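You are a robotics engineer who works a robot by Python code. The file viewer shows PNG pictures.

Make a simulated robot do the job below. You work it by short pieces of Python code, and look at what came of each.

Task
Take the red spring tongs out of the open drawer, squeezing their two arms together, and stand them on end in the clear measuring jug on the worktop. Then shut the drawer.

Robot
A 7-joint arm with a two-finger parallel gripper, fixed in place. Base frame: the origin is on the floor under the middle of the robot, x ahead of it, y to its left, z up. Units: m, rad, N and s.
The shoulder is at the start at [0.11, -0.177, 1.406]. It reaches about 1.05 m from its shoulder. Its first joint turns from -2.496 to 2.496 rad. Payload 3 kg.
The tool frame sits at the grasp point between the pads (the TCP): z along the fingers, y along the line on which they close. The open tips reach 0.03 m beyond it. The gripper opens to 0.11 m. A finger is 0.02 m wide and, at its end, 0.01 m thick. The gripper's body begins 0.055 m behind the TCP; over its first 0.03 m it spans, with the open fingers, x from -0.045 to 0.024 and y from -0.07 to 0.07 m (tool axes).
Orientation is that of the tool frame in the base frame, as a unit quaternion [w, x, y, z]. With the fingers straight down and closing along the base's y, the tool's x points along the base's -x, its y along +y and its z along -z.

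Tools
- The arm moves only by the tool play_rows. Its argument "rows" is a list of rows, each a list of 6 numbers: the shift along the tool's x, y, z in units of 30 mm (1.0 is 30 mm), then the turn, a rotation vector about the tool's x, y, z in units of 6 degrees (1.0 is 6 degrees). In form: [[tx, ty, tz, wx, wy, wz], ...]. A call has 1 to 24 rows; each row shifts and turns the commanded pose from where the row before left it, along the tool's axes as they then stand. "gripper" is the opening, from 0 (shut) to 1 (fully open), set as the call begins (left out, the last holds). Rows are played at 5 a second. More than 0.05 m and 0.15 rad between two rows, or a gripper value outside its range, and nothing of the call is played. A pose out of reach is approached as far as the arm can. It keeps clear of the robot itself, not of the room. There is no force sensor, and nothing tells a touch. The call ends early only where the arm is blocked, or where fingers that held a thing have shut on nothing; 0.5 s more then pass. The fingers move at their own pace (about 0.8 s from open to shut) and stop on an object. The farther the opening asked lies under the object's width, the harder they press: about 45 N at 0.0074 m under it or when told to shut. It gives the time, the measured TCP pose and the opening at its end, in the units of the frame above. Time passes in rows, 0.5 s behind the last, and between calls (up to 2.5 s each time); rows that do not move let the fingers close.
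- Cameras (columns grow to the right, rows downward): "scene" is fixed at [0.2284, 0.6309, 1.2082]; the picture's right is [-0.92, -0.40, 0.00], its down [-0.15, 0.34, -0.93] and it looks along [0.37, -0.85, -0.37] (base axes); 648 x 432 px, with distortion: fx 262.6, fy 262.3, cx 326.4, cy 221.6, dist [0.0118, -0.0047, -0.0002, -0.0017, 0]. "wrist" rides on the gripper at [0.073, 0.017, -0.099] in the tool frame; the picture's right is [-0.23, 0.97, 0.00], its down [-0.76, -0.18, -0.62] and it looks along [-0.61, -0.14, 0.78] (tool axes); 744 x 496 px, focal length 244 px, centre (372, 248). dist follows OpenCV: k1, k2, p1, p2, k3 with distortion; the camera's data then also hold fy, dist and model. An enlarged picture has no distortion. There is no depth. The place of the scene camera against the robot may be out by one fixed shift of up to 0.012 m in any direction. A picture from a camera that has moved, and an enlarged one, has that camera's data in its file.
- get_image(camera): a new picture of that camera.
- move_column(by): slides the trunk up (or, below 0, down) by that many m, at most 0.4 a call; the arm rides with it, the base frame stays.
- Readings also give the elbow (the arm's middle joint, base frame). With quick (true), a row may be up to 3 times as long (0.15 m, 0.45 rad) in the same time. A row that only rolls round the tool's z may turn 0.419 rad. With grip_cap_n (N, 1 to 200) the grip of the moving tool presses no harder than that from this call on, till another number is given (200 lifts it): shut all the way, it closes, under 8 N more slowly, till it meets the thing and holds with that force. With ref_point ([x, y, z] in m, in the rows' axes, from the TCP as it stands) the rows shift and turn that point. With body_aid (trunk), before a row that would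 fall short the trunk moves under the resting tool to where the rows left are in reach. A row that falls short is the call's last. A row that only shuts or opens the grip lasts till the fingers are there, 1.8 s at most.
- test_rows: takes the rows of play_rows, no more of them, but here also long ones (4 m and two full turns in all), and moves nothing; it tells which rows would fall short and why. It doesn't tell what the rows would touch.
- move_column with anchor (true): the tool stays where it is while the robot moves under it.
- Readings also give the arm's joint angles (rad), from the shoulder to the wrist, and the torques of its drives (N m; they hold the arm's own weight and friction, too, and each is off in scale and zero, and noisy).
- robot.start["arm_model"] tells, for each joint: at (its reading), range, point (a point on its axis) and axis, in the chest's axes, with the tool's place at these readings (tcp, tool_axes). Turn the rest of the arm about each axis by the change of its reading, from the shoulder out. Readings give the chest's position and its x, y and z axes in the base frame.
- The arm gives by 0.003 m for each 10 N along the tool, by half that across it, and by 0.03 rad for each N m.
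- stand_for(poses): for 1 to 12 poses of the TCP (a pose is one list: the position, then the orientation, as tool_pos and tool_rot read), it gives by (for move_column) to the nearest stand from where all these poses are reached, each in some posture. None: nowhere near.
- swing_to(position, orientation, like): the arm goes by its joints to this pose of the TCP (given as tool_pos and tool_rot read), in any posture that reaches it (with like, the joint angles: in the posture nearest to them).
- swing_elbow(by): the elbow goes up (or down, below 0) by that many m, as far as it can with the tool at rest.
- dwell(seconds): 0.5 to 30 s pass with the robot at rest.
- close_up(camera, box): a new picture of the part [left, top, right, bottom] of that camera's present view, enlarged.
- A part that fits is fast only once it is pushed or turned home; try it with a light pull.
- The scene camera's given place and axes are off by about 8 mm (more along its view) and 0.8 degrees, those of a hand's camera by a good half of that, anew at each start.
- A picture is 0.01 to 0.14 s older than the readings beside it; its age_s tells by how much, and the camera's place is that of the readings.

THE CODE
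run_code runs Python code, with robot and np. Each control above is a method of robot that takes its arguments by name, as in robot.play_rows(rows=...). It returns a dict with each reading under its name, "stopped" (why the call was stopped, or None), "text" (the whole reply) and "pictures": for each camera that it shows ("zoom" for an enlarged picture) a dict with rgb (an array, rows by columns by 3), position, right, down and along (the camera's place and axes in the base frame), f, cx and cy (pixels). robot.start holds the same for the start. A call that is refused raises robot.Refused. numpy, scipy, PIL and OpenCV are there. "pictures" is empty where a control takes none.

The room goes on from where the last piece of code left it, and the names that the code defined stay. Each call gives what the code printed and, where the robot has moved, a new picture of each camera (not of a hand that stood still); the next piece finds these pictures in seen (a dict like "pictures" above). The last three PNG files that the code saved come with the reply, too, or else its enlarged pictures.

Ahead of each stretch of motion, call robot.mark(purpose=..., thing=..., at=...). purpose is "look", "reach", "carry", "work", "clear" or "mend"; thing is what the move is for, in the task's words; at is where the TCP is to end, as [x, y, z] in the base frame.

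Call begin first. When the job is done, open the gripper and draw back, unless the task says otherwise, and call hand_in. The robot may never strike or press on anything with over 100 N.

Request:
begin()

```text
The code runs in /workdir/runs/start0.
time_s: 0.0
tool_pos: [0.756, -0.0963, 1.1955]
tool_rot: [-0.001, 0.0, 1.0, 0.001]
finger_gap: 0.1103
joint angles: [0.398, 0.651, -0.328, 0.051, 0.262, -0.689, 0.351]
joint torques: [-0.52, 15.59, 3.09, 4.66, -0.09, -0.04, 0.12]
elbow: [0.5511, -0.1695, 1.3959]
trunk travel left (down, up): [-0.713, 0.177]
chest position: [0.0027, -0.0028, 1.3206]
chest axes: [[1.0, -0.0004, -0.0024], [0.0004, 1.0, 0.0014], [0.0024, -0.0014, 1.0]]
at 0 s; pictures: scene, wrist
```

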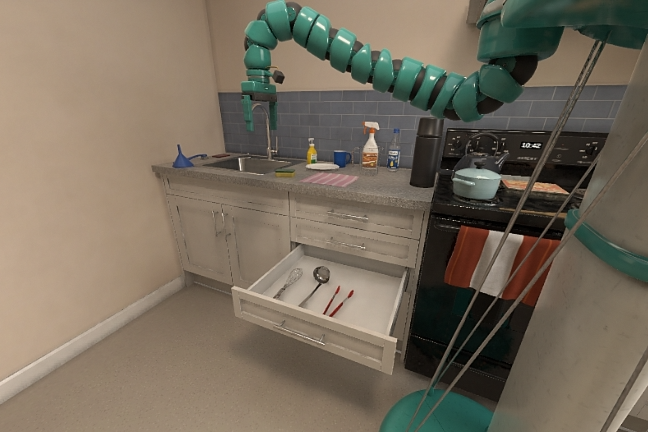

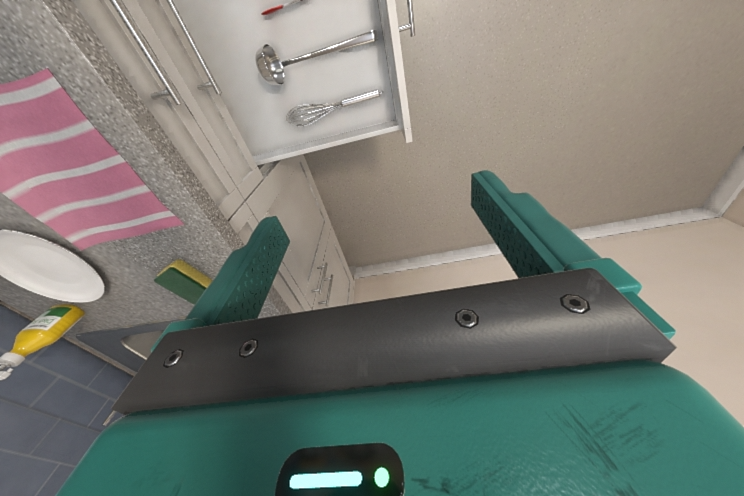

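```python
import json
print({k:v for k,v in robot.start.items() if k not in('pictures',)})
for k,p in robot.start['pictures'].items():
    print(k,{a:b for a,b in p.items() if a!='rgb'})
from PIL import Image
def save(p,name):
    Image.fromarray(np.asarray(p['rgb']).astype('uint8')).save(name)
z1=robot.close_up(camera='scene',box=[290,100,450,207])['pictures']['zoom']; save(z1,'z1.png')
z2=robot.close_up(camera='scene',box=[220,235,430,375])['pictures']['zoom']; save(z2,'z2.png')
z3=robot.close_up(camera='scene',box=[140,100,320,220])['pictures']['zoom']; save(z3,'z3.png')
print({a:b for a,b in z1.items() if a!='rgb'}, z1['rgb'].shape)
```

```text
{'stopped': None, 'text': 'time_s: 0.0\ntool_pos: [0.756, -0.0963, 1.1955]\ntool_rot: [-0.001, 0.0, 1.0, 0.001]\nfinger_gap: 0.1103\njoint angles: [0.398, 0.651, -0.328, 0.051, 0.262, -0.689, 0.351]\njoint torques: [-0.52, 15.59, 3.09, 4.66, -0.09, -0.04, 0.12]\nelbow: [0.5511, -0.1695, 1.3959]\ntrunk travel left (down, up): [-0.713, 0.177]\nchest position: [0.0027, -0.0028, 1.3206]\nchest axes: [[1.0, -0.0004, -0.0024], [0.0004, 1.0, 0.0014], [0.0024, -0.0014, 1.0]]', 'time_s': 0.0, 'tool_pos': [0.756, -0.0963, 1.1955], 'tool_rot': [-0.001, 0.0, 1.0, 0.001], 'finger_gap': 0.1103, 'joint angles': [0.398, 0.651, -0.328, 0.051, 0.262, -0.689, 0.351], 'joint torques': [-0.52, 15.59, 3.09, 4.66, -0.09, -0.04, 0.12], 'elbow': [0.5511, -0.1695, 1.3959], 'trunk travel left (down, up)': [-0.713, 0.177], 'chest position': [0.0027, -0.0028, 1.3206], 'chest axes': [[1.0, -0.0004, -0.0024], [0.0004, 1.0, 0.0014], [0.0024, -0.0014, 1.0]], 'arm_model': {'at': [0.39776, 0.65171, -0.32795, 0.05114, 0.26267, -0.68975, 0.35046], 'range': [[-2.46091, 2.46091], [-0.41888, 0.64577], [-0.62832, 0.62832], [-0.29671, 0.64577], [-2.86234, 2.86234], [-0.68068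, 0.68068], [-3.00197, 3.00197]], 'point': [[0.1066, -0.1753, 0.0856], [0.2014, -0.2151, -0.0681], [0.3178, -0.2413, -0.0202], [0.5476, -0.1662, 0.0758], [0.6013, -0.1465, 0.1071], [0.7492, -0.0926, 0.0732], [0.7494, -0.0927, 0.0132]], 'axis': [[0.0024, -0.0014, -1.0], [-1.1621, -2.7658, 0.001], [0.6959, -0.293, -1.852], [0.8551, -3.7972, 0.9221], [0.8232, 0.3021, 0.4807], [1.029, -2.818, 0.0089], [0.0037, -0.0018, -1.0]], 'slides': [False, False, False, False, False, False, False], 'tcp': [0.7499, -0.093, -0.1218], 'tool_axes': [[-1.0, 0.0003, -0.0037], [0.0003, 1.0, -0.0018], [0.0037, -0.0018, -1.0]]}}
scene {'position': array([0.2284, 0.6309, 1.2082]), 'right': array([-0.9156, -0.402 ,  0.    ]), 'down': array([-0.1498,  0.3411, -0.928 ]), 'along': array([ 0.3731, -0.8497, -0.3725]), 'f': 262.6, 'cx': 326.4, 'cy': 221.6, 'fy': 262.3, 'dist': array([ 0.0118, -0.0047, -0.0002, -0.0017,  0.    ]), 'model': 'radial', 'age_s': 0.078}
wrist {'position': array([ 0.6824, -0.0801,  1.295 ]), 'right': array([2.277e-01, 9.738e-01, 7.000e-04]), 'down': array([ 0.7612, -0.1784,  0.6235]), 'along': array([ 0.6072, -0.1414, -0.7819]), 'f': 244.5, 'cx': 372.0, 'cy': 248.0, 'age_s': 0.074}
{'position': array([0.2284, 0.6309, 1.2082]), 'right': array([-0.9156, -0.402 ,  0.    ]), 'down': array([-0.1498,  0.3411, -0.928 ]), 'along': array([ 0.3731, -0.8497, -0.3725]), 'f': 1063.8, 'cx': 147.3, 'cy': 493.6, 'age_s': 0.078} (436, 648, 3)
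at 0 s; pictures: z1.png, z2.png, z3.png
```

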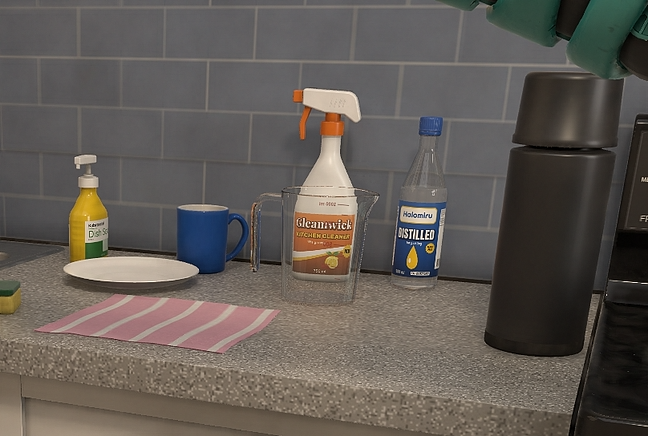

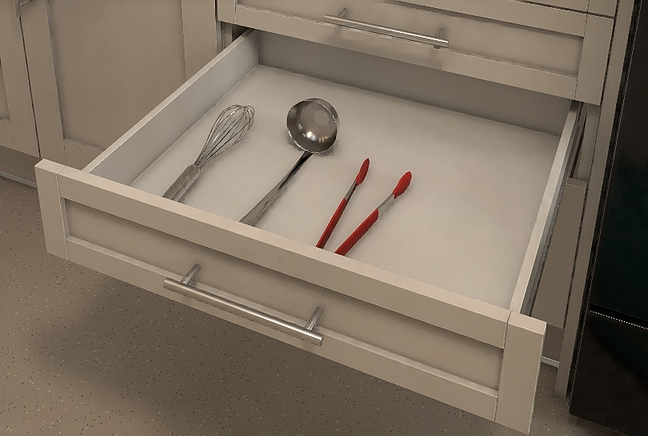

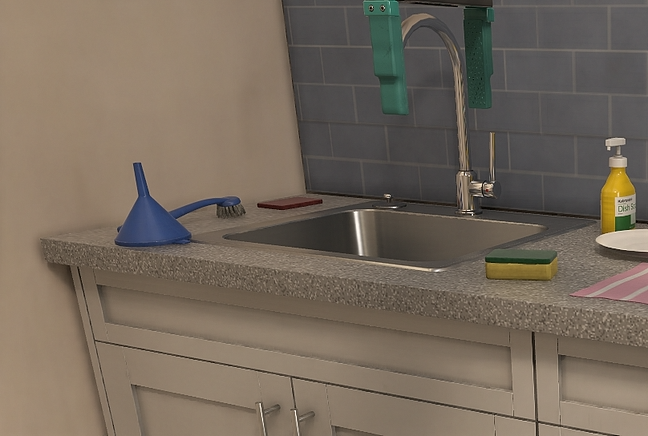

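```python
zj=robot.close_up(camera='scene',box=[325,125,415,185])['pictures']['zoom']; save(zj,'zj.png')
zw=robot.close_up(camera='wrist',box=[190,0,430,160])['pictures']['zoom']; save(zw,'zw.png')
zt=robot.close_up(camera='scene',box=[285,265,393,337])['pictures']['zoom']; save(zt,'zt.png')
for z in (zj,zw,zt): print({a:b for a,b in z.items() if a!='rgb'}, z['rgb'].shape)
```

```text
{'position': array([0.2284, 0.6309, 1.2082]), 'right': array([-0.9156, -0.402 ,  0.    ]), 'down': array([-0.1498,  0.3411, -0.928 ]), 'along': array([ 0.3731, -0.8497, -0.3725]), 'f': 1889.5, 'cx': 9.9, 'cy': 697.4, 'age_s': 0.078} (436, 648, 3)
{'position': array([ 0.6824, -0.0801,  1.295 ]), 'right': array([2.277e-01, 9.738e-01, 7.000e-04]), 'down': array([ 0.7612, -0.1784,  0.6235]), 'along': array([ 0.6072, -0.1414, -0.7819]), 'f': 758.0, 'cx': 564.2, 'cy': 768.8, 'age_s': 0.074} (496, 744, 3)
{'position': array([0.2284, 0.6309, 1.2082]), 'right': array([-0.9156, -0.402 ,  0.    ]), 'down': array([-0.1498,  0.3411, -0.928 ]), 'along': array([ 0.3731, -0.8497, -0.3725]), 'f': 1576.8, 'cx': 247.9, 'cy': -258.7, 'age_s': 0.078} (436, 648, 3)
at 0 s; pictures: zj.png, zw.png, zt.png
```

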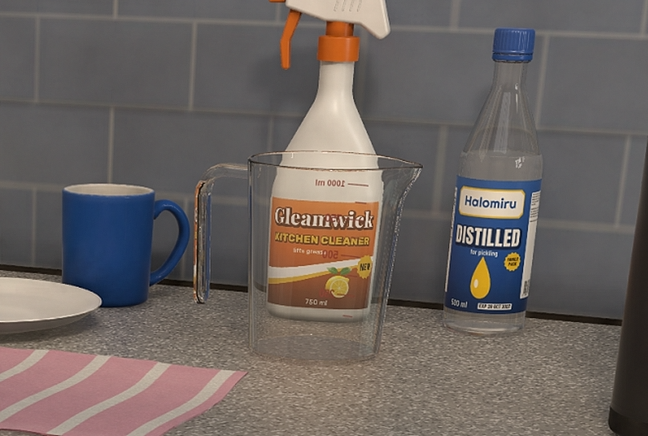

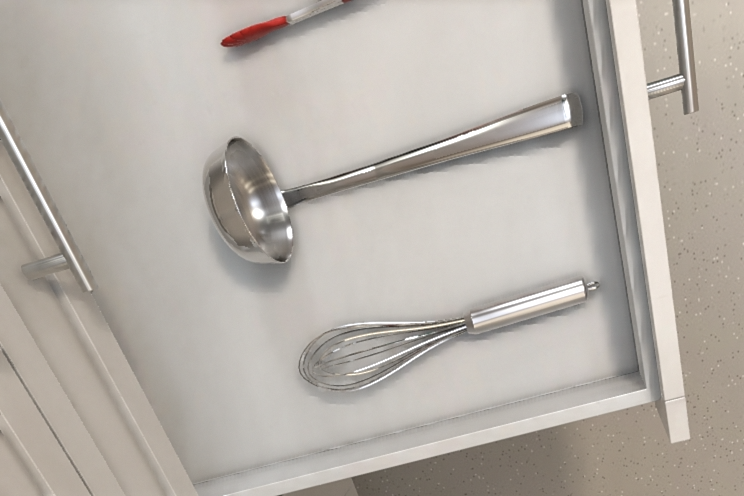

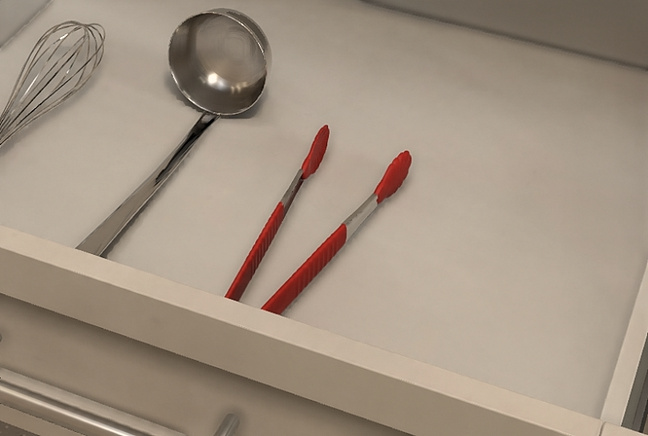

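```python
import cv2
from scipy.spatial.transform import Rotation as Rot
np.set_printoptions(precision=4,suppress=True,linewidth=150)
def ray(p,u,v):
    if 'dist' in p and p.get('dist') is not None:
        K=np.array([[p['f'],0,p['cx']],[0,p.get('fy',p['f']),p['cy']],[0,0,1]])
        x,y=cv2.undistortPoints(np.array([[[u,v]]],float),K,np.array(p['dist']))[0,0]
    else:
        x,y=(u-p['cx'])/p['f'],(v-p['cy'])/p['f']
    d=np.array(p['along'])+x*np.array(p['right'])+y*np.array(p['down'])
    return np.array(p['position']),d/np.linalg.norm(d)
def tri(*obs):
    A=np.zeros((3,3));b=np.zeros(3);rs=[ray(*o) for o in obs]
    for o,d in rs:
        M=np.eye(3)-np.outer(d,d);A+=M;b+=M@o
    X=np.linalg.solve(A,b)
    return X,[round(float(np.linalg.norm(np.cross(X-o,d))),4) for o,d in rs]
def onp(p,u,v,ax,val):
    o,d=ray(p,u,v);return o+d*(val-o[ax])/d[ax]
def proj(p,X):
    r=np.array(X)-p['position'];x,y,z=r@p['right'],r@p['down'],r@p['along']
    return np.array([p['cx']+p['f']*x/z,p['cy']+p['f']*y/z])
S0=robot.start['pictures']['scene'];W0=robot.start['pictures']['wrist']
print('tong tip',tri((zt,327,125),(zw,221,43)))
print('tong red/steel',tri((zt,303,175),(zw,287,19)))
print('tong steel/red',tri((zt,281,204),(zw,346,0)))
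print('ladle neck',tri((zt,209,117),(zw,286,198)))
print('front top corner outer (+x)',tri((z2,35,166),(zw,689,439)))
print('front top corner inner (+x)',tri((z2,44,159),(zw,671,443)))
print('handle end',tri((z2,166,283),(zw,691,111)))
print('handle2 end',tri((z2,324,17),(zw,88,290)))
print('cloth corners',tri((z1,36,330),(W0,183,225)),tri((z1,223,352),(W0,49,69)),tri((z1,115,294),(W0,77,249)))
print('side top at cabinet',tri((z2,251,30),(W0,256,162)))
```

```text
tong tip (array([ 0.5636, -0.3095,  0.5015]), [0.0123, 0.0123])
tong red/steel (array([ 0.5616, -0.257 ,  0.4927]), [0.0124, 0.0124])
tong steel/red (array([ 0.5616, -0.2097,  0.4999]), [0.0101, 0.0101])
ladle neck (array([ 0.6609, -0.3097,  0.48  ]), [0.013, 0.013])
front top corner outer (+x) (array([ 0.903 , -0.009 ,  0.5827]), [0.0099, 0.0099])
front top corner inner (+x) (array([ 0.9028, -0.0251,  0.5829]), [0.01, 0.01])
handle end (array([0.683 , 0.0307, 0.514 ]), [0.0117, 0.0117])
handle2 end (array([ 0.683 , -0.4185,  0.6588]), [0.0119, 0.0119])
cloth corners (array([ 0.8496, -0.4695,  0.9167]), [0.0073, 0.0073]) (array([ 0.6121, -0.4682,  0.9171]), [0.0075, 0.0075]) (array([ 0.8489, -0.6957,  0.9224]), [0.011, 0.011])
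side top at cabinet (array([ 0.851 , -0.4662,  0.5764]), [0.0031, 0.0031])
at 0 s; pictures: none, as the robot has not moved
```

```python
zg=robot.close_up(camera='scene',box=[206,65,314,137])['pictures']['zoom']
tp=np.array(robot.start['tool_pos']);q=robot.start['tool_rot']
def Rq(q): return Rot.from_quat([q[1],q[2],q[3],q[0]]).as_matrix()
def qR(R):
    x=Rot.from_matrix(R).as_quat();return [float(x[3]),float(x[0]),float(x[1]),float(x[2])]
R0=Rq(q)
im=np.ascontiguousarray(zg['rgb']).astype('uint8').copy()
im=cv2.resize(im,None,fx=2,fy=2,interpolation=cv2.INTER_CUBIC)
for sx in(-.01,.01):
    for y in(-.065,-.055,.055,.065):
        uv=proj(zg,tp+R0@[sx,y,.03]);print(sx,y,uv);cv2.circle(im,tuple(int(a) for a in uv*2),2,(255,0,0),-1)
Image.fromarray(im).save('zg.png')
zw2=robot.close_up(camera='wrist',box=[0,40,330,260])['pictures']['zoom']; save(zw2,'zw2.png')
zw3=robot.close_up(camera='wrist',box=[230,130,560,350])['pictures']['zoom']
im=np.ascontiguousarray(zw3['rgb']).astype('uint8').copy()
for sx in(-.01,.01):
    for y in(-.065,-.055,.055,.065):
        uv=proj(zw3,tp+R0@[sx,y,.03]);print(sx,y,uv);cv2.circle(im,tuple(int(a) for a in uv),2,(255,0,0),-1)
Image.fromarray(im).save('zw3.png')
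for nm,uv in dict(jugbase_front=(312,365),jugL=(249,346),jugR=(378,350),bottle=(484,336),spray=(320,322),mug=(105,307)).items():
    print(nm,onp(zj,*uv,2,0.917))
print('thermos',onp(z1,535,356,2,.917),onp(z1,485,340,2,.917),onp(z1,583,346,2,.917))
```

```text
-0.01 -0.065 [412.3923 389.3351]
-0.01 -0.055 [402.1872 390.0891]
-0.01 0.055 [275.3846 399.4578]
-0.01 0.065 [262.347  400.4211]
0.01 -0.065 [442.6297 389.9548]
0.01 -0.055 [432.6316 390.7213]
0.01 0.055 [308.2646 400.2556]
0.01 0.065 [295.4631 401.2369]
-0.01 -0.065 [117.5981 256.6613]
-0.01 -0.055 [148.9228 250.5556]
-0.01 0.055 [533.8678 175.524 ]
-0.01 0.065 [573.0036 167.8959]
0.01 -0.065 [ 84.7299 200.5641]
0.01 -0.055 [118.2844 193.428 ]
0.01 0.055 [534.5536 104.8989]
0.01 0.065 [577.2844  95.8113]
jugbase_front [ 0.5806 -0.7245  0.917 ]
jugL [ 0.6437 -0.7733  0.917 ]
jugR [ 0.549  -0.7982  0.917 ]
bottle [ 0.4853 -0.886   0.917 ]
spray [ 0.6194 -0.8914  0.917 ]
mug [ 0.8051 -0.8841  0.917 ]
thermos [ 0.2962 -0.569   0.917 ] [ 0.3555 -0.6225  0.917 ] [ 0.251  -0.6375  0.917 ]
at 0 s; pictures: zg.png, zw2.png, zw3.png
```

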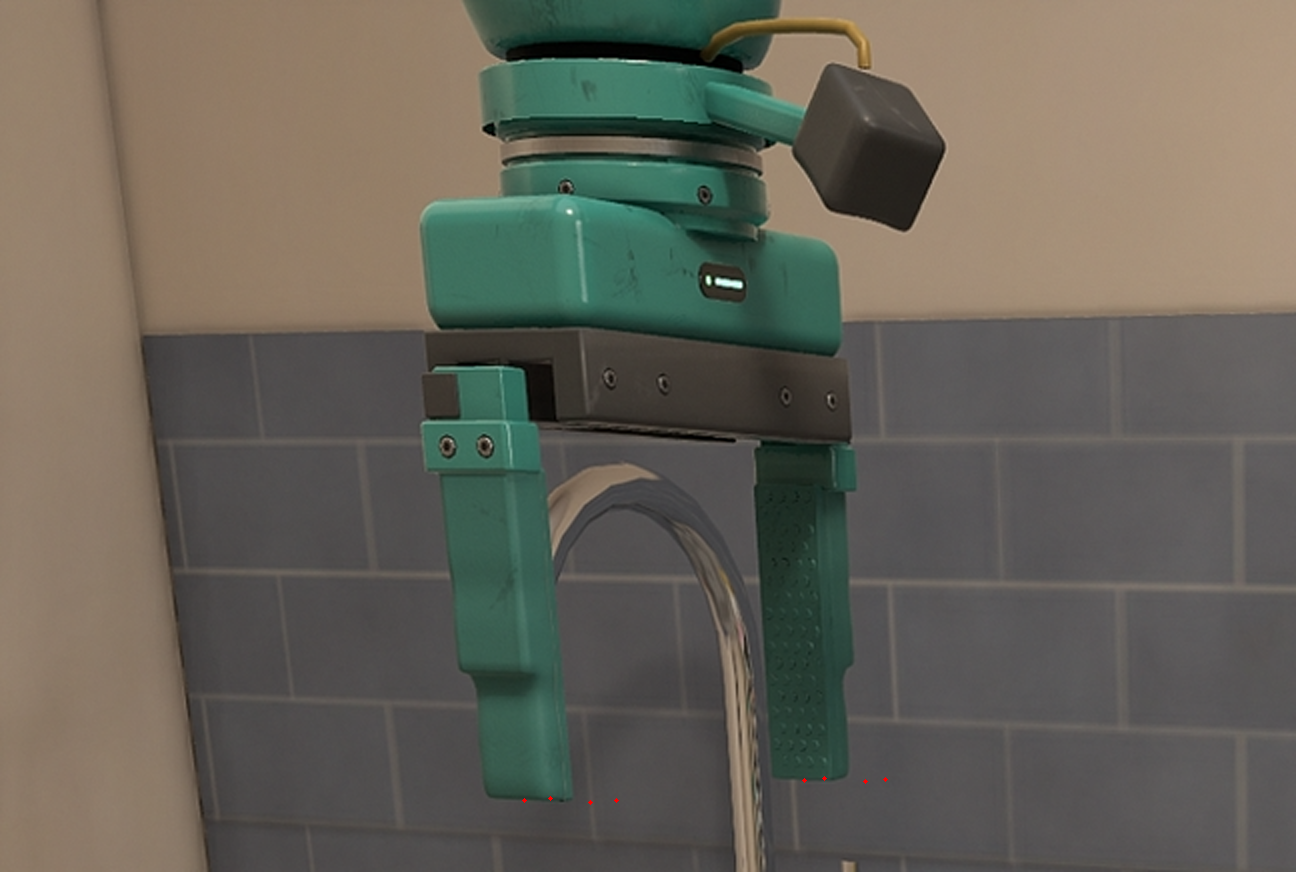

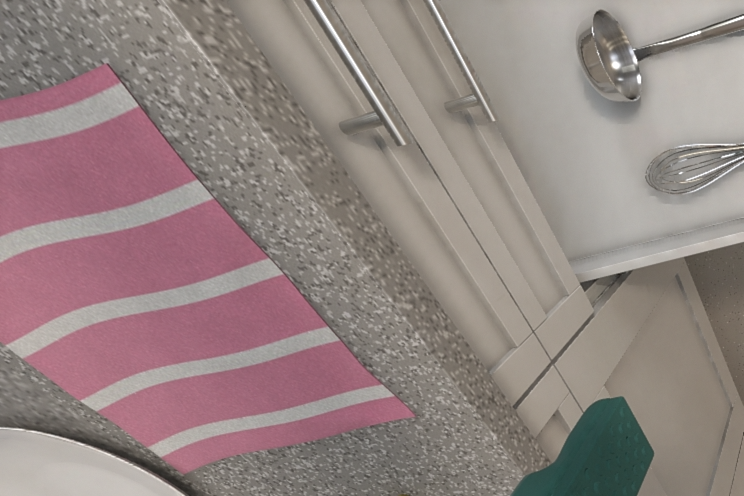

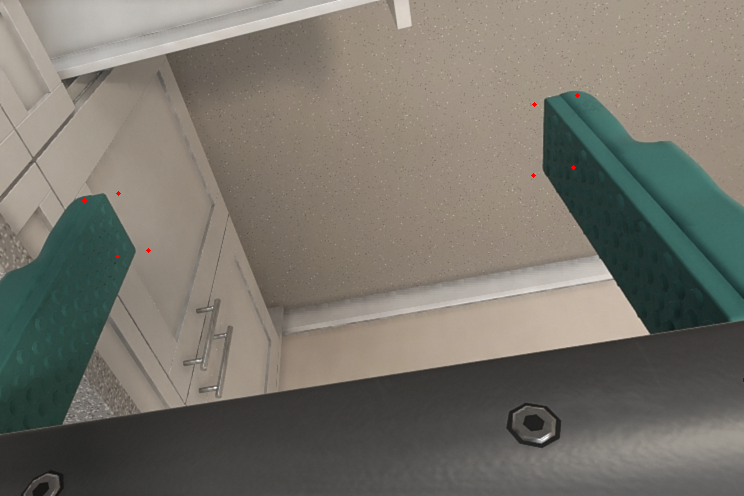

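```python
AM=robot.start['arm_model']
q0=np.array(AM['at']);RG=np.array(AM['range']);PT=np.array(AM['point']);AX=np.array(AM['axis'])
CH0=np.array(robot.start['chest position']);CA=np.array(robot.start['chest axes']).T
def fk(q,ch=CH0,pts=False):
    R=np.eye(3);t=np.zeros(3);P=[]
    for i in range(7):
        P.append(ch+CA@(R@PT[i]+t))
        Ri=Rot.from_rotvec(AX[i]*(q[i]-q0[i])).as_matrix()
        t=t+R@(PT[i]-Ri@PT[i]);R=R@Ri
    p=ch+CA@(R@np.array(AM['tcp'])+t);Rt=CA@R@np.array(AM['tool_axes']).T
    return (p,Rt,np.array(P)) if pts else (p,Rt)
print(fk(q0,pts=True))
def frame(z,x):
    z=np.array(z,float);z/=np.linalg.norm(z);x=np.array(x,float);x-=z*(x@z);x/=np.linalg.norm(x)
    return np.c_[x,np.cross(z,x),z]
def pose(p,R): return [float(a) for a in p]+qR(R)
Rg=frame([0,0,-1],[0,-1,0])
Rp=frame([0,-1,0],[0,0,1])
def sf(*ps):
    r=robot.stand_for(poses=list(ps));return r['text']
print('grasp',sf(pose([.53,-.24,.51],Rg)))
for yaw in (0,15,30,45,60):
    a=np.radians(yaw);Rp=frame([np.sin(a),-np.cos(a),0],[0,0,1])
    print(yaw,'place',sf(pose([.58,-.78,1.11],Rp),pose([.58,-.78,1.30],Rp)))
    print(yaw,'all',sf(pose([.53,-.24,.51],Rg),pose([.58,-.78,1.11],Rp),pose([.58,-.78,1.30],Rp)))
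```

```text
(array([ 0.7523, -0.0959,  1.1969]), array([[-1.    ,  0.0007,  0.0013],
       [ 0.0007,  1.    , -0.0004],
       [-0.0013, -0.0004, -1.    ]]), array([[ 0.1094, -0.1783,  1.4057],
       [ 0.2039, -0.2179,  1.2517],
       [ 0.3204, -0.2442,  1.2993],
       [ 0.5504, -0.1693,  1.3949],
       [ 0.6042, -0.1497,  1.4261],
       [ 0.752 , -0.0958,  1.3919],
       [ 0.7521, -0.0958,  1.3319]]))
grasp by: -0.2
0 place by: 0.0
0 all by: -0.2
15 place by: 0.0
15 all by: -0.2
30 place by: 0.0
30 all by: -0.2
45 place by: 0.0
45 all by: -0.2
60 place by: 0.0
60 all by: -0.2
at 0 s; pictures: scene, wrist
```

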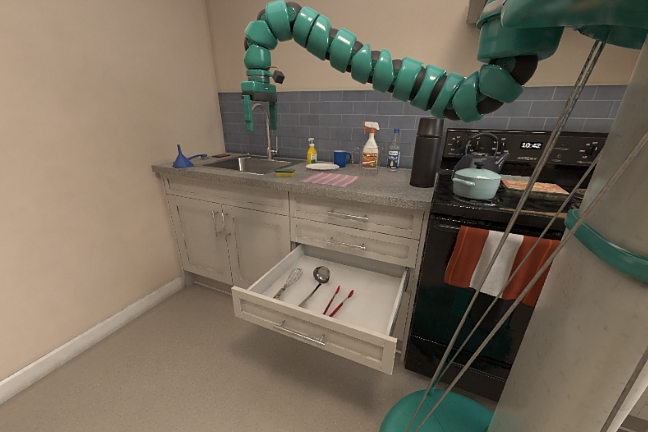

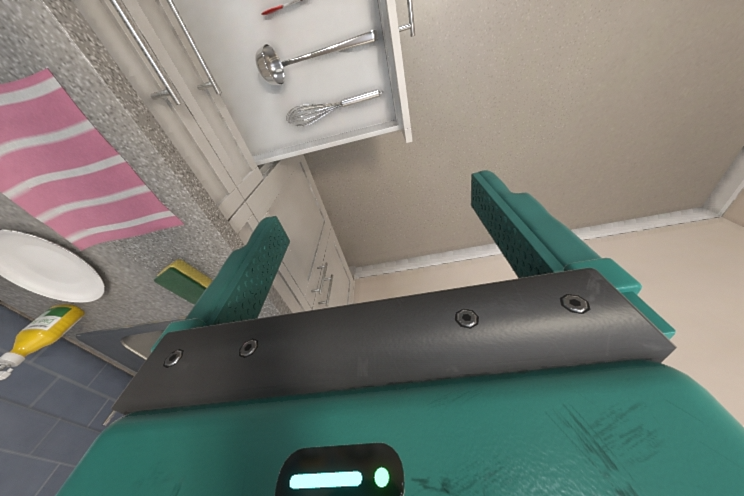

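```python
from scipy.optimize import least_squares
SC=np.linalg.norm(AX,axis=1)
def ik(p,R,qs,dz,w=0.002):
    ch=CH0+[0,0,dz]
    def f(q):
        pp,RR=fk(q,ch)
        return np.r_[pp-p,0.3*Rot.from_matrix(RR@R.T).as_rotvec(),w*SC*(q-qs)]
    s=least_squares(f,np.clip(qs,RG[:,0]+1e-4,RG[:,1]-1e-4),bounds=(RG[:,0],RG[:,1]))
    return s.x,np.linalg.norm(s.fun[:6])
def interp(pa,Ra,pb,Rb,n):
    rv=Rot.from_matrix(Rb@Ra.T).as_rotvec()
    return [(pa+(pb-pa)*s,Rot.from_rotvec(rv*s).as_matrix()@Ra) for s in np.linspace(0,1,n+1)[1:]]
def rows_for(p,R,poses):
    rows=[]
    for pn,Rn in poses:
        rows.append([float(a) for a in np.r_[R.T@(pn-p)/.03,Rot.from_matrix(R.T@Rn).as_rotvec()/np.radians(6)]])
        p,R=pn,Rn
    return rows
Rp=frame([0,-1,0],[0,0,1])
for dz in(-.2,-.3,-.4):
    print('dz',dz)
    qq=q0.copy();pa,Ra=tp+[0,0,dz],R0
    for nm,pb,Rb in [('above',[.53,-.24,.70],Rg),('grasp',[.53,-.24,.51],Rg),('lift',[.55,-.24,.75],Rg),('mid',[.62,-.40,1.22],frame([0,-1,-.3],[0,0,1])),('overjug',[.58,-.78,1.30],Rp),('place',[.58,-.78,1.11],Rp),('back',[.6,-.4,1.11],Rp),('front',[.6,.08,.55],frame([0,-1,-1],[0,-1,1])),('shut',[.6,-.40,.55],frame([0,-1,-1],[0,-1,1]))]:
        pb=np.array(pb);em=0
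        for p_,R_ in interp(pa,Ra,pb,Rb,8):
            qq,e=ik(p_,R_,qq,dz);em=max(em,e)
        pa,Ra=pb,Rb
        print(nm,qq,round(e,4),round(em,4),fk(qq,CH0+[0,0,dz],True)[2][[2,3]].round(2).tolist())
r=robot.test_rows(rows=rows_for(tp,R0,interp(tp,R0,np.array([.53,-.24,1.0]),Rg,12)+interp(np.array([.53,-.24,1.0]),Rg,np.array([.53,-.24,.81]),Rg,6)))
print(r['text'])
```

```text
dz -0.2
above [ 0.7366  0.5722 -0.5116 -0.2964  0.2736 -0.1588 -1.5336] 0.0 0.0286 [[0.29, -0.32, 1.07], [0.54, -0.24, 1.11]]
grasp [ 0.7349  0.339  -0.4603 -0.2131 -0.9182 -0.1849 -0.6263] 0.0 0.0 [[0.28, -0.3, 0.99], [0.52, -0.25, 0.92]]
lift [ 0.8096  0.6458 -0.5588 -0.2813  0.5349 -0.228  -1.7212] 0.0 0.0 [[0.28, -0.32, 1.1], [0.51, -0.23, 1.16]]
mid [-0.7283  0.6458  0.4322  0.1497 -1.4864 -0.506  -2.4442] 0.0 0.1178 [[0.26, -0.02, 1.1], [0.5, -0.06, 1.18]]
overjug [ 0.5225  0.6366  0.0499  0.1205 -1.1102 -0.381  -2.5026] 0.0 0.0 [[0.31, -0.27, 1.09], [0.5, -0.41, 1.2]]
place [ 0.1814  0.5032  0.3188  0.1565 -1.0207 -0.3096 -2.3185] 0.0 0.0 [[0.34, -0.2, 1.04], [0.52, -0.39, 1.05]]
back [-0.9719  0.5427  0.6283  0.0437 -1.5684 -0.4351 -1.7712] 0.0133 0.0133 [[0.22, 0.02, 1.06], [0.47, -0.05, 1.08]]
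front [-0.6167  0.3072 -0.0857  0.1127 -0.6607 -0.6208 -0.8437] 0.0376 0.0376 [[0.26, -0.04, 0.98], [0.41, 0.12, 0.84]]
shut [-0.0146  0.1551  0.0596  0.3334 -0.6877 -0.574  -1.7444] 0.0 0.0137 [[0.27, -0.15, 0.94], [0.4, -0.18, 0.72]]
dz -0.3
above [ 0.6991  0.6458 -0.4584 -0.2967  0.4677 -0.2416 -1.7645] 0.045 0.071 [[0.29, -0.3, 1.0], [0.53, -0.24, 1.07]]
grasp [ 0.7491  0.4541 -0.538  -0.2572 -0.4089 -0.1586 -0.8856] 0.0 0.0265 [[0.29, -0.32, 0.93], [0.54, -0.23, 0.92]]
lift [-0.0444  0.6458  0.1969 -0.2967 -0.2126 -0.2706 -1.7382] 0.0652 0.0652 [[0.33, -0.15, 1.0], [0.55, -0.24, 1.1]]
mid [-0.2474  0.6458  0.1023  0.2247 -1.5545 -0.5985 -2.8168] 0.0 0.1458 [[0.32, -0.1, 1.0], [0.55, -0.1, 1.11]]
overjug [ 0.7964  0.6458 -0.1258  0.2008 -0.9973 -0.4525 -2.7489] 0.0429 0.0429 [[0.28, -0.32, 1.0], [0.48, -0.44, 1.11]]
place [ 0.8503  0.5148 -0.2108  0.2817 -1.1873 -0.4576 -2.7143] 0.0 0.028 [[0.28, -0.34, 0.95], [0.51, -0.44, 0.96]]
back [ 0.2799  0.4763 -0.3871  0.3757 -2.0688 -0.5213 -2.9453] 0.0 0.0 [[0.33, -0.22, 0.93], [0.56, -0.1, 0.93]]
front [-0.4115  0.3574 -0.2377  0.0842 -0.7659 -0.6807 -0.8141] 0.0001 0.0555 [[0.3, -0.07, 0.89], [0.44, 0.12, 0.8]]
shut [ 0.9059  0.3862 -0.6029 -0.1786 -1.149  -0.4617 -0.589 ] 0.0 0.0 [[0.26, -0.34, 0.9], [0.51, -0.26, 0.88]]
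dz -0.4
above [ 1.1135  0.6458 -0.6283  0.015   0.4777 -0.6484 -1.354 ] 0.1244 0.1244 [[0.23, -0.37, 0.9], [0.48, -0.32, 0.94]]
grasp [ 0.813   0.5926 -0.5709 -0.2835  0.3635 -0.1844 -1.5634] 0.0 0.1179 [[0.28, -0.33, 0.88], [0.52, -0.24, 0.92]]
lift [ 0.1496  0.6458  0.0234 -0.2967 -0.0366 -0.2894 -1.7381] 0.1528 0.1528 [[0.33, -0.19, 0.9], [0.56, -0.24, 1.01]]
mid [ 0.1155  0.6458 -0.1558  0.2511 -1.6662 -0.6272 -2.9308] 0.0657 0.0768 [[0.33, -0.18, 0.9], [0.56, -0.13, 1.0]]
overjug [ 0.7987  0.6458 -0.1116  0.2575 -0.9102 -0.4517 -2.9539] 0.113 0.113 [[0.28, -0.32, 0.9], [0.48, -0.45, 1.01]]
place [ 0.803   0.6172 -0.1459  0.1778 -1.0879 -0.4495 -2.5848] 0.0 0.0955 [[0.28, -0.33, 0.89], [0.5, -0.44, 0.97]]
back [ 0.3478  0.5657 -0.3787  0.3142 -1.952  -0.5786 -2.9692] 0.0 0.0 [[0.33, -0.24, 0.87], [0.57, -0.13, 0.91]]
front [-0.0101  0.2076 -0.6283  0.2152 -1.6898 -0.6807 -1.2352] 0.0802 0.0802 [[0.29, -0.16, 0.75], [0.35, 0.09, 0.7]]
shut [ 0.6751  0.1718 -0.6259  0.3476 -1.839  -0.5274 -2.2202] 0.0 0.0541 [[0.25, -0.27, 0.74], [0.45, -0.11, 0.68]]
would fall short: row 4, 5, 6, 7, 8, 9, 10, 11, 12, 13, 14, 15, 16, 17, 18 (row 4: joint 3, 6 at its end (1 is at the shoulder); short by 0.018 m and 0.087 rad; another posture of the arm reaches the last pose; with body_aid the robot looks for a place from which the rows are in reach)
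at 0 s; pictures: scene, wrist
```

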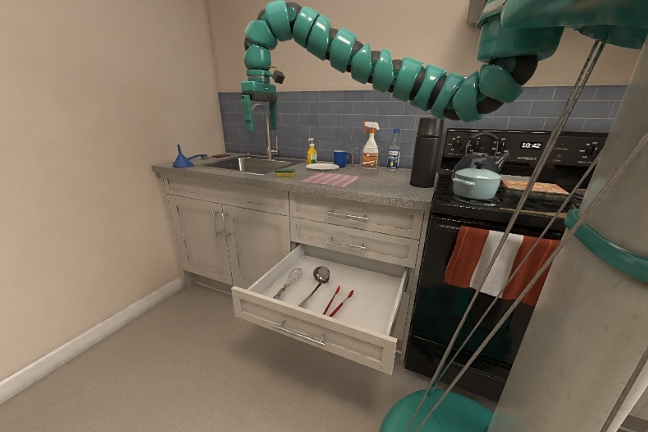

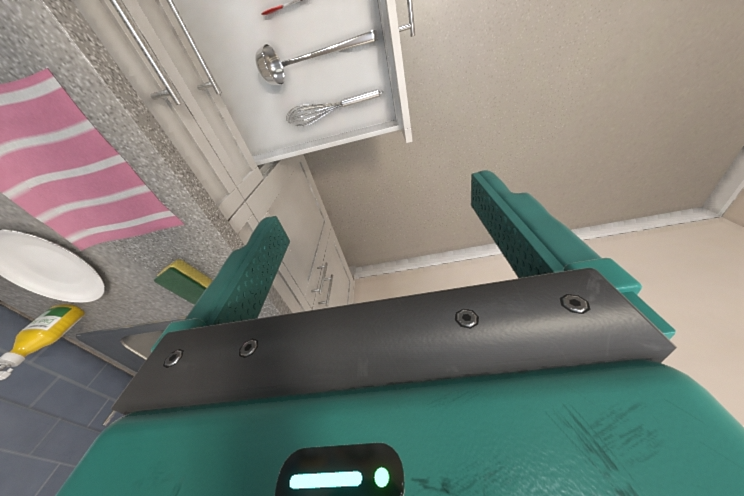

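```python
MID=RG.mean(1);HALF=(RG[:,1]-RG[:,0])/2
def fkf(q,ch):
    R=np.eye(3);t=np.zeros(3)
    for i in range(7):
        Ri=cv2.Rodrigues(AX[i]*(q[i]-q0[i]))[0]
        t=t+R@(PT[i]-Ri@PT[i]);R=R@Ri
    return ch+CA@(R@TCP0+t),CA@R@TA
TCP0=np.array(AM['tcp']);TA=np.array(AM['tool_axes']).T
def best(p,R,dz,n=8,seed=0):
    rng=np.random.default_rng(seed);ch=CH0+[0,0,dz];out=[]
    def f(q):
        pp,RR=fkf(q,ch)
        return np.r_[pp-p,0.3*cv2.Rodrigues(RR@R.T)[0].ravel(),0.004*((q-MID)/HALF)**3]
    for k in range(n):
        s=least_squares(f,MID+HALF*rng.uniform(-.7,.7,7)*[.4,1,1,1,1,1,1],bounds=(RG[:,0],RG[:,1]),max_nfev=120)
        if np.linalg.norm(s.fun[:6])<.002 and not any(np.abs(s.x-o[1]).max()<.25 for o in out):
            out.append((round(np.abs((s.x-MID)/HALF).max(),2),s.x))
    return sorted(out,key=lambda o:o[0])
for nm,p,R,dzs in [('grasp',[.53,-.24,.51],Rg,(-.15,-.2,-.25,-.3)),('above',[.53,-.24,.66],Rg,(-.15,-.2)),('over',[.57,-.78,1.30],Rp,(-.15,0,.15)),('place',[.57,-.78,1.11],Rp,(-.15,0,.15))]:
    for dz in dzs:
        print(nm,dz)
        for m,x in best(np.array(p),R,dz)[:3]: print('   ',m,x.round(2),fk(x,CH0+[0,0,dz],True)[2][[2,3]].round(2).tolist())
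```

```text
grasp -0.15
    0.67 [-0.71  0.13  0.31 -0.06 -1.91  0.2   0.85] [[0.21, -0.06, 0.98], [0.38, -0.11, 0.8]]
    0.7 [ 0.34  0.34 -0.14 -0.16 -0.35 -0.14 -1.35] [[0.31, -0.23, 1.03], [0.55, -0.24, 0.92]]
    0.76 [-0.41  0.07  0.43  0.3   0.83 -0.51 -1.43] [[0.22, -0.11, 0.98], [0.35, -0.27, 0.82]]
grasp -0.2
    0.64 [-0.93  0.08  0.41 -0.04 -1.77  0.27  0.96] [[0.17, -0.06, 0.93], [0.36, -0.12, 0.76]]
    0.82 [ 0.25  0.39 -0.07 -0.21 -0.18 -0.11 -1.52] [[0.33, -0.21, 1.0], [0.57, -0.24, 0.92]]
    0.84 [-0.35  0.06  0.48  0.37  0.94 -0.57 -1.28] [[0.22, -0.11, 0.93], [0.34, -0.3, 0.78]]
grasp -0.25
    0.76 [-1.11  0.03  0.48 -0.03 -1.61  0.32  1.04] [[0.14, -0.07, 0.88], [0.35, -0.13, 0.73]]
    0.91 [-0.29  0.07  0.52  0.43  1.07 -0.62 -1.17] [[0.23, -0.12, 0.88], [0.34, -0.32, 0.75]]
    0.91 [ 2.07 -0.2  -0.57 -0.16 -2.3  -0.55 -1.32] [[0.11, -0.21, 0.9], [0.34, -0.29, 0.8]]
grasp -0.3
    0.74 [-0.6   0.01  0.46  0.24 -2.13  0.41  1.66] [[0.18, -0.1, 0.82], [0.32, -0.26, 0.67]]
    0.85 [-1.28 -0.05  0.54 -0.   -1.39  0.36  1.18] [[0.11, -0.09, 0.83], [0.33, -0.16, 0.7]]
    0.97 [-0.22  0.1   0.55  0.47  1.21 -0.66 -1.07] [[0.24, -0.13, 0.83], [0.34, -0.34, 0.73]]
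above -0.15
    0.74 [-0.6   0.01  0.46  0.24 -2.13  0.41  1.66] [[0.18, -0.1, 0.97], [0.32, -0.26, 0.82]]
    0.85 [-1.28 -0.05  0.54 -0.   -1.39  0.36  1.18] [[0.11, -0.09, 0.98], [0.33, -0.16, 0.85]]
    0.97 [-0.22  0.1   0.55  0.47  1.21 -0.66 -1.07] [[0.24, -0.13, 0.98], [0.34, -0.34, 0.88]]
above -0.2
    0.77 [-0.49  0.04  0.47  0.29 -2.2   0.48  1.73] [[0.2, -0.1, 0.93], [0.33, -0.27, 0.78]]
    0.96 [-1.46 -0.31  0.6   0.17 -0.86  0.28  1.68] [[0.09, -0.17, 0.98], [0.32, -0.26, 0.9]]
    1.0 [-0.2   0.13  0.62  0.48  1.4  -0.68 -0.99] [[0.25, -0.13, 0.93], [0.35, -0.36, 0.86]]
over -0.15
    0.81 [ 0.95  0.54 -0.04  0.14  2.17  0.3   0.75] [[0.26, -0.35, 1.11], [0.43, -0.55, 1.15]]
    0.86 [ 1.07  0.56 -0.36  0.23 -1.23 -0.48 -2.59] [[0.24, -0.37, 1.11], [0.48, -0.46, 1.15]]
    0.89 [ 0.36  0.59  0.18  0.19 -0.97 -0.38 -2.68] [[0.33, -0.24, 1.13], [0.51, -0.41, 1.19]]
over 0
    0.65 [ 1.22  0.43 -0.26  0.18  1.86  0.29  0.93] [[0.21, -0.38, 1.22], [0.4, -0.55, 1.17]]
    0.78 [ 0.14  0.53  0.34  0.06 -1.31 -0.26 -1.96] [[0.34, -0.19, 1.25], [0.52, -0.38, 1.28]]
    0.84 [ 1.07  0.43 -0.41  0.28 -1.48 -0.41 -2.52] [[0.24, -0.36, 1.22], [0.49, -0.43, 1.18]]
over 0.15
    0.55 [ 0.18  0.4   0.3   0.07 -1.38 -0.27 -1.55] [[0.33, -0.2, 1.36], [0.51, -0.38, 1.3]]
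    0.56 [ 1.22  0.33 -0.24  0.2   1.61  0.24  1.17] [[0.2, -0.37, 1.33], [0.38, -0.52, 1.22]]
    0.72 [ 0.97  0.33 -0.32  0.26 -1.63 -0.35 -2.17] [[0.24, -0.34, 1.33], [0.48, -0.4, 1.24]]
place -0.15
    0.63 [ 1.24  0.4  -0.27  0.19  1.79  0.28  0.97] [[0.2, -0.38, 1.06], [0.4, -0.54, 0.99]]
    0.72 [ 0.13  0.5   0.35  0.06 -1.35 -0.26 -1.81] [[0.34, -0.19, 1.09], [0.52, -0.38, 1.1]]
    0.82 [ 1.05  0.4  -0.4   0.28 -1.53 -0.39 -2.46] [[0.24, -0.36, 1.05], [0.49, -0.42, 1.01]]
place 0
    0.5 [ 0.23  0.37  0.26  0.09 -1.4  -0.28 -1.5 ] [[0.32, -0.21, 1.2], [0.5, -0.38, 1.12]]
    0.54 [ 1.2   0.31 -0.22  0.19  1.54  0.23  1.28] [[0.2, -0.36, 1.18], [0.38, -0.51, 1.05]]
    0.68 [ 0.9   0.32 -0.26  0.24 -1.64 -0.34 -2.04] [[0.25, -0.33, 1.18], [0.48, -0.4, 1.06]]
place 0.15
    0.7 [0.85 0.33 0.05 0.06 1.21 0.23 2.09] [[0.26, -0.32, 1.33], [0.4, -0.51, 1.21]]
    0.72 [ 0.76  0.32 -0.11 -0.02 -2.05 -0.4  -0.82] [[0.27, -0.31, 1.33], [0.47, -0.42, 1.2]]
at 0 s; pictures: none, as the robot has not moved
```

```python
def near(p,R,dz,qs,w=0.002):
    ch=CH0+[0,0,dz]
    def f(q):
        pp,RR=fkf(q,ch)
        return np.r_[pp-p,0.3*cv2.Rodrigues(RR@R.T)[0].ravel(),0.003*((q-MID)/HALF)**3,w*SC*(q-qs)*[1,1,1,1,.3,1,.3]]
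    s=least_squares(f,np.clip(qs,RG[:,0]+1e-3,RG[:,1]-1e-3),bounds=(RG[:,0],RG[:,1]),max_nfev=300)
    return s.x,round(float(np.linalg.norm(s.fun[:6])),4),round(float(np.abs((s.x-MID)/HALF).max()),2)
qg=np.array([ 0.2,0.34,-0.04,-0.16,-0.1,-0.14,-1.5])
for dz in(-.08,-.1,-.12,-.15):
    for z in(.50,.57,.62): print(dz,z,near(np.array([.52,-.24,z]),Rg,dz,qg))
dz=-.13
qa=near(np.array([.53,-.24,.57]),Rg,dz,qg)[0]
for s in np.linspace(0,1,11):
    p,R=fkf(q0+(qa-q0)*s,CH0+[0,0,dz]);print(round(s,1),p,R[:,2],R[:,0])
for uv in[(327,125),(408,151),(303,175),(378,197),(281,204),(343,228),(232,297),(272,310)]: print(uv,onp(zt,*uv,2,.497))
for t in(45,60):
  a=np.radians(t)
  for yaw in (0,30):
    b=np.radians(yaw)
    Rs=frame([np.sin(a)*np.sin(b),-np.sin(a)*np.cos(b),-np.cos(a)],[0,0,1])
    for dz in(-.13,-.25):
        for y in(.06,-.40):
            print(t,yaw,dz,y,[(m,x.round(2).tolist()) for m,x in best(np.array([.6,y,.54]),Rs,dz,n=5)[:2]])
```

```text
-0.08 0.5 (array([ 0.2831,  0.2545, -0.0562, -0.0302, -0.1344, -0.2166, -1.669 ]), 0.0, 0.56)
-0.08 0.57 (array([ 0.2673,  0.3306, -0.0666, -0.1493, -0.186 , -0.1349, -1.5553]), 0.0, 0.69)
-0.08 0.62 (array([ 0.2361,  0.3758, -0.0494, -0.2089, -0.1457, -0.0987, -1.5784]), 0.0, 0.81)
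-0.1 0.5 (array([ 0.2877,  0.279 , -0.0655, -0.0712, -0.1649, -0.1875, -1.6213]), 0.0, 0.54)
-0.1 0.57 (array([ 0.2535,  0.3492, -0.0601, -0.1747, -0.1728, -0.1188, -1.5581]), 0.0, 0.74)
-0.1 0.62 (array([ 0.2277,  0.3928, -0.0431, -0.2297, -0.1271, -0.0877, -1.5963]), 0.0001, 0.86)
-0.12 0.5 (array([ 0.2841,  0.3008, -0.0699, -0.1056, -0.1841, -0.1639, -1.5824]), 0.0, 0.59)
-0.12 0.57 (array([ 0.2413,  0.367 , -0.053 , -0.198 , -0.1554, -0.1049, -1.57  ]), 0.0, 0.79)
-0.12 0.62 (array([ 0.2221,  0.4096, -0.0384, -0.2491, -0.1111, -0.0782, -1.6127]), 0.0001, 0.9)
-0.15 0.5 (array([ 0.2672,  0.3306, -0.0666, -0.1493, -0.1859, -0.1349, -1.5554]), 0.0, 0.69)
-0.15 0.57 (array([ 0.2278,  0.3928, -0.0432, -0.2297, -0.1276, -0.0877, -1.5957]), 0.0001, 0.86)
-0.15 0.62 (array([ 0.2175,  0.4345, -0.0338, -0.2761, -0.0902, -0.0668, -1.6349]), 0.0001, 0.96)
0.0 [ 0.7523 -0.0959  1.0669] [ 0.0013 -0.0004 -1.    ] [-1.      0.0007 -0.0013]
0.1 [ 0.7694 -0.1128  1.0125] [ 0.0134  0.0442 -0.9989] [-0.9932 -0.1151 -0.0184]
0.2 [ 0.7776 -0.1307  0.9549] [ 0.025   0.0703 -0.9972] [-0.9715 -0.2335 -0.0409]
0.3 [ 0.7762 -0.1491  0.8954] [ 0.0341  0.0805 -0.9962] [-0.9327 -0.3555 -0.0607]
0.4 [ 0.7649 -0.1671  0.836 ] [ 0.0394  0.0782 -0.9962] [-0.8737 -0.481  -0.0724]
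0.5 [ 0.7439 -0.1842  0.7783] [ 0.0404  0.0673 -0.9969] [-0.7913 -0.6071 -0.073 ]
0.6 [ 0.7141 -0.1997  0.7242] [ 0.0373  0.0513 -0.998 ] [-0.6825 -0.7282 -0.0629]
0.7 [ 0.6764 -0.2133  0.6752] [ 0.0308  0.0338 -0.999 ] [-0.5461 -0.8365 -0.0451]
0.8 [ 0.6321 -0.2247  0.6326] [ 0.0219  0.0178 -0.9996] [-0.3833 -0.9233 -0.0248]
0.9 [ 0.5828 -0.2336  0.5973] [ 0.0113  0.0059 -0.9999] [-0.1986 -0.9801 -0.008 ]
1.0 [ 0.53 -0.24  0.57] [-0. -0. -1.] [-0. -1.  0.]
(327, 125) [ 0.574  -0.3044  0.497 ]
(408, 151) [ 0.508  -0.2985  0.497 ]
(303, 175) [ 0.5682 -0.2414  0.497 ]
(378, 197) [ 0.5106 -0.2397  0.497 ]
(281, 204) [ 0.5702 -0.2052  0.497 ]
(343, 228) [ 0.5216 -0.1987  0.497 ]
(232, 297) [ 0.5634 -0.1066  0.497 ]
(272, 310) [ 0.5352 -0.1061  0.497 ]
45 0 -0.13 0.06 []
45 0 -0.13 -0.4 []
45 0 -0.25 0.06 []
45 0 -0.25 -0.4 [(np.float64(0.49), [-0.41, 0.33, 0.31, -0.05, -0.62, -0.29, -1.28]), (np.float64(0.57), [0.91, 0.11, -0.31, 0.17, 1.63, 0.34, 1.59])]
45 30 -0.13 0.06 []
45 30 -0.13 -0.4 [(np.float64(0.41), [-0.26, 0.21, 0.17, 0.01, -0.93, -0.18, -1.22]), (np.float64(0.54), [0.93, 0.1, -0.19, 0.11, 1.42, 0.14, 1.63])]
45 30 -0.25 0.06 [(np.float64(0.61), [-0.96, 0.36, 0.11, -0.04, -0.7, -0.42, -1.01]), (np.float64(0.69), [-0.18, 0.21, -0.2, 0.07, 1.93, 0.42, 2.06])]
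45 30 -0.25 -0.4 [(np.float64(0.61), [-0.58, 0.29, 0.38, -0.11, -0.94, -0.09, -1.16]), (np.float64(0.61), [1.08, -0.0, -0.35, 0.25, 1.74, 0.15, 0.82])]
60 0 -0.13 0.06 []
60 0 -0.13 -0.4 []
60 0 -0.25 0.06 []
60 0 -0.25 -0.4 [(np.float64(0.53), [-0.41, 0.29, 0.23, -0.03, -0.89, -0.36, -0.97]), (np.float64(0.6), [0.75, 0.13, -0.23, 0.17, 1.49, 0.35, 1.79])]
60 30 -0.13 0.06 []
60 30 -0.13 -0.4 [(np.float64(0.54), [-0.01, 0.14, -0.0, 0.08, -1.55, -0.29, -0.88]), (np.float64(0.68), [0.59, 0.12, -0.05, 0.13, 1.29, 0.16, 2.05])]
60 30 -0.25 0.06 [(np.float64(0.75), [-0.55, 0.25, 0.0, 0.02, 1.99, 0.41, 2.25]), (np.float64(0.78), [-0.8, 0.31, -0.05, 0.02, -0.99, -0.53, -0.91])]
60 30 -0.25 -0.4 [(np.float64(0.52), [1.0, -0.0, -0.29, 0.28, 1.47, 0.1, 1.17]), (np.float64(0.58), [-0.76, 0.19, 0.37, -0.06, -1.06, -0.16, -0.75])]
at 0 s; pictures: none, as the robot has not moved
```

```python
from scipy.spatial.transform import Slerp
def resample(poses,step=.036,rstep=.12,ease=(True,True),n=None):
    P=np.array([p for p,_ in poses]);Rs=Rot.from_matrix(np.array([R for _,R in poses]))
    d=np.maximum(np.linalg.norm(np.diff(P,axis=0),axis=1)/step,(Rs[:-1].inv()*Rs[1:]).magnitude()/rstep)+1e-9
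    s=np.r_[0,np.cumsum(d)]
    def prof(n):
        v=np.ones(n)
        for i,k in enumerate((.35,.7)):
            if ease[0] and i<n: v[i]=min(v[i],k)
            if ease[1] and i<n: v[-1-i]=min(v[-1-i],k)
        return v
    if n is None:
        n=1
        while prof(n).sum()<s[-1]: n+=1
    v=prof(n);u=np.minimum(np.cumsum(v)/v.sum()*s[-1],s[-1])
    sl=Slerp(s,Rs)
    return [(np.array([np.interp(x,s,P[:,k]) for k in range(3)]),sl(x).as_matrix()) for x in u]
def jpath(qa,qb,ch,pa,Ra,pb,Rb,blend=1.0,n=40):
    fa=fkf(qa,ch);fb=fkf(qb,ch);lin=[(pa,Ra)]+interp(pa,Ra,pb,Rb,n);out=[]
    for s,(pl,Rl) in zip(np.linspace(0,1,n+1),lin):
        p,R=fkf(qa+(qb-qa)*s,ch);p=p+(1-s)*(pa-fa[0])+s*(pb-fb[0])
        out.append((pl+(p-pl)*blend,Rl))
    return out
dz=-.10
pl=np.array([.55,-.235,.625])
ql=near(pl,Rg,dz,qg);print(ql)
for bl in(.6,.8,1.0):
    path=resample(jpath(q0,ql[0],CH0+[0,0,dz],tp+[0,0,dz],R0,pl,Rg,bl))
    rows=rows_for(tp+[0,0,dz],R0,path)
    print(bl,len(rows),robot.test_rows(rows=rows)['text'])
```

```text
(array([ 0.2371,  0.4015, -0.0655, -0.206 , -0.1246, -0.1287, -1.5703]), 0.0, 0.81)
0.6 18 would fall short: row 15, 16, 17, 18 (row 15: joint 2, 3, 4 at its end (1 is at the shoulder); short by 0.032 m and 0.087 rad; another posture of the arm reaches the last pose; with body_aid the robot looks for a place from which the rows are in reach)
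0.8 18 would fall short: row 16, 17, 18 (row 16: joint 3, 4 at its end (1 is at the shoulder); short by 0.024 m and 0.07 rad; another posture of the arm reaches the last pose; with body_aid the robot looks for a place from which the rows are in reach)
1.0 19 would fall short: row 17, 18, 19 (row 17: joint 3, 4 at its end (1 is at the shoulder); short by 0.012 m and 0.035 rad; another posture of the arm reaches the last pose; with body_aid the robot looks for a place from which the rows are in reach)
at 0 s; pictures: scene, wrist
```

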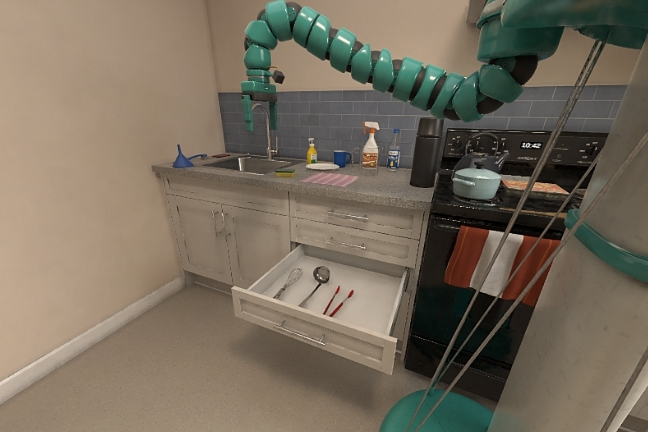

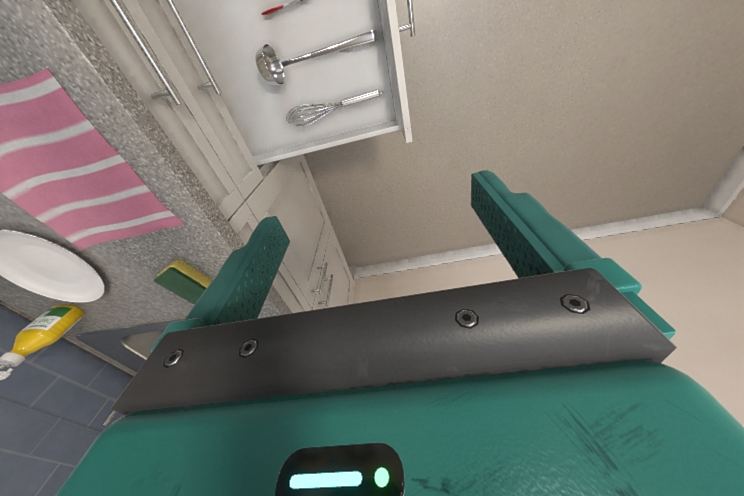

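```python
robot.mark(purpose='reach',thing='red spring tongs',at=[.527,-.235,.515])
r=robot.move_column(by=-0.10);print(r['text'])
r=robot.swing_to(position=[float(a) for a in pl],orientation=qR(Rg),like=[float(a) for a in ql[0]]);print(r['text'])
last=r
```

```text
time_s: 1.8
tool_pos: [0.7544, -0.0957, 1.0976]
tool_rot: [-0.001, 0.0, 1.0, 0.001]
finger_gap: 0.1103
joint angles: [0.396, 0.653, -0.326, 0.051, 0.265, -0.691, 0.351]
joint torques: [-0.58, 16.51, 2.54, 4.87, -0.18, -0.13, 0.1]
elbow: [0.5503, -0.1666, 1.2947]
trunk travel left (down, up): [-0.613, 0.277]
chest position: [0.0022, -0.0011, 1.2212]
chest axes: [[1.0, 0.0, -0.0023], [0.0001, 1.0, 0.0013], [0.0023, -0.0013, 1.0]]
time_s: 8.0
tool_pos: [0.5509, -0.2342, 0.6247]
tool_rot: [0.001, -0.706, 0.708, -0.002]
finger_gap: 0.1103
joint angles: [0.45, 0.07, -0.38, 0.415, -0.775, -0.613, -2.084]
joint torques: [-0.26, 10.71, -5.09, 3.99, -0.21, 0.03, 0.21]
elbow: [0.3575, -0.1251, 0.8643]
trunk travel left (down, up): [-0.613, 0.277]
chest position: [0.0026, -0.002, 1.2207]
chest axes: [[1.0, 0.0, -0.0014], [0.0, 1.0, 0.0013], [0.0014, -0.0013, 1.0]]
at 8 s; pictures: scene, wrist
```

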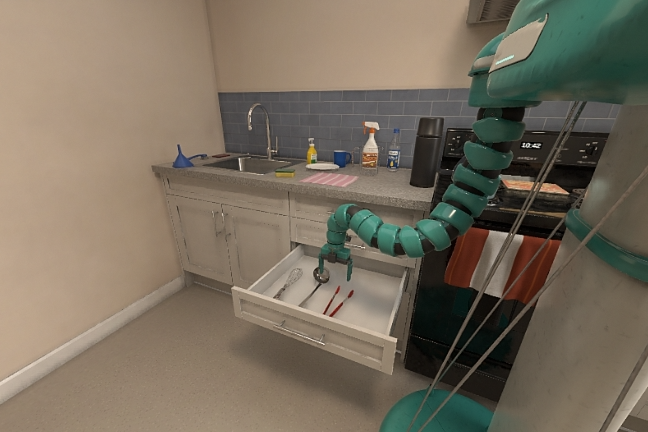

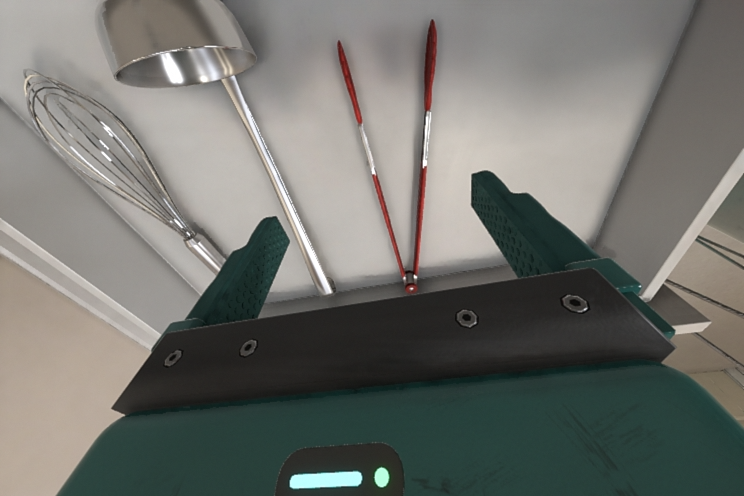

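```python
W1=seen['wrist'];S1=seen['scene'];st1=last
print({a:b for a,b in W1.items() if a!='rgb'})
w1a=robot.close_up(camera='wrist',box=[245,5,530,195])['pictures']['zoom']; save(w1a,'w1a.png')
w1b=robot.close_up(camera='wrist',box=[260,155,500,315])['pictures']['zoom']; save(w1b,'w1b.png')
s1a=robot.close_up(camera='scene',box=[280,230,388,302])['pictures']['zoom']
def save2(p,name,k=2):
    Image.fromarray(cv2.resize(np.asarray(p['rgb']).astype('uint8'),None,fx=k,fy=k,interpolation=cv2.INTER_CUBIC)).save(name)
save2(s1a,'s1a.png')
```

```text
{'position': array([ 0.5328, -0.3084,  0.7248]), 'right': array([-0.9732,  0.2299, -0.0037]), 'down': array([0.1775, 0.7616, 0.6232]), 'along': array([ 0.1461,  0.6059, -0.782 ]), 'f': 244.5, 'cx': 372.0, 'cy': 248.0, 'age_s': 0.066}
at 8 s; pictures: w1a.png, w1b.png, s1a.png
```

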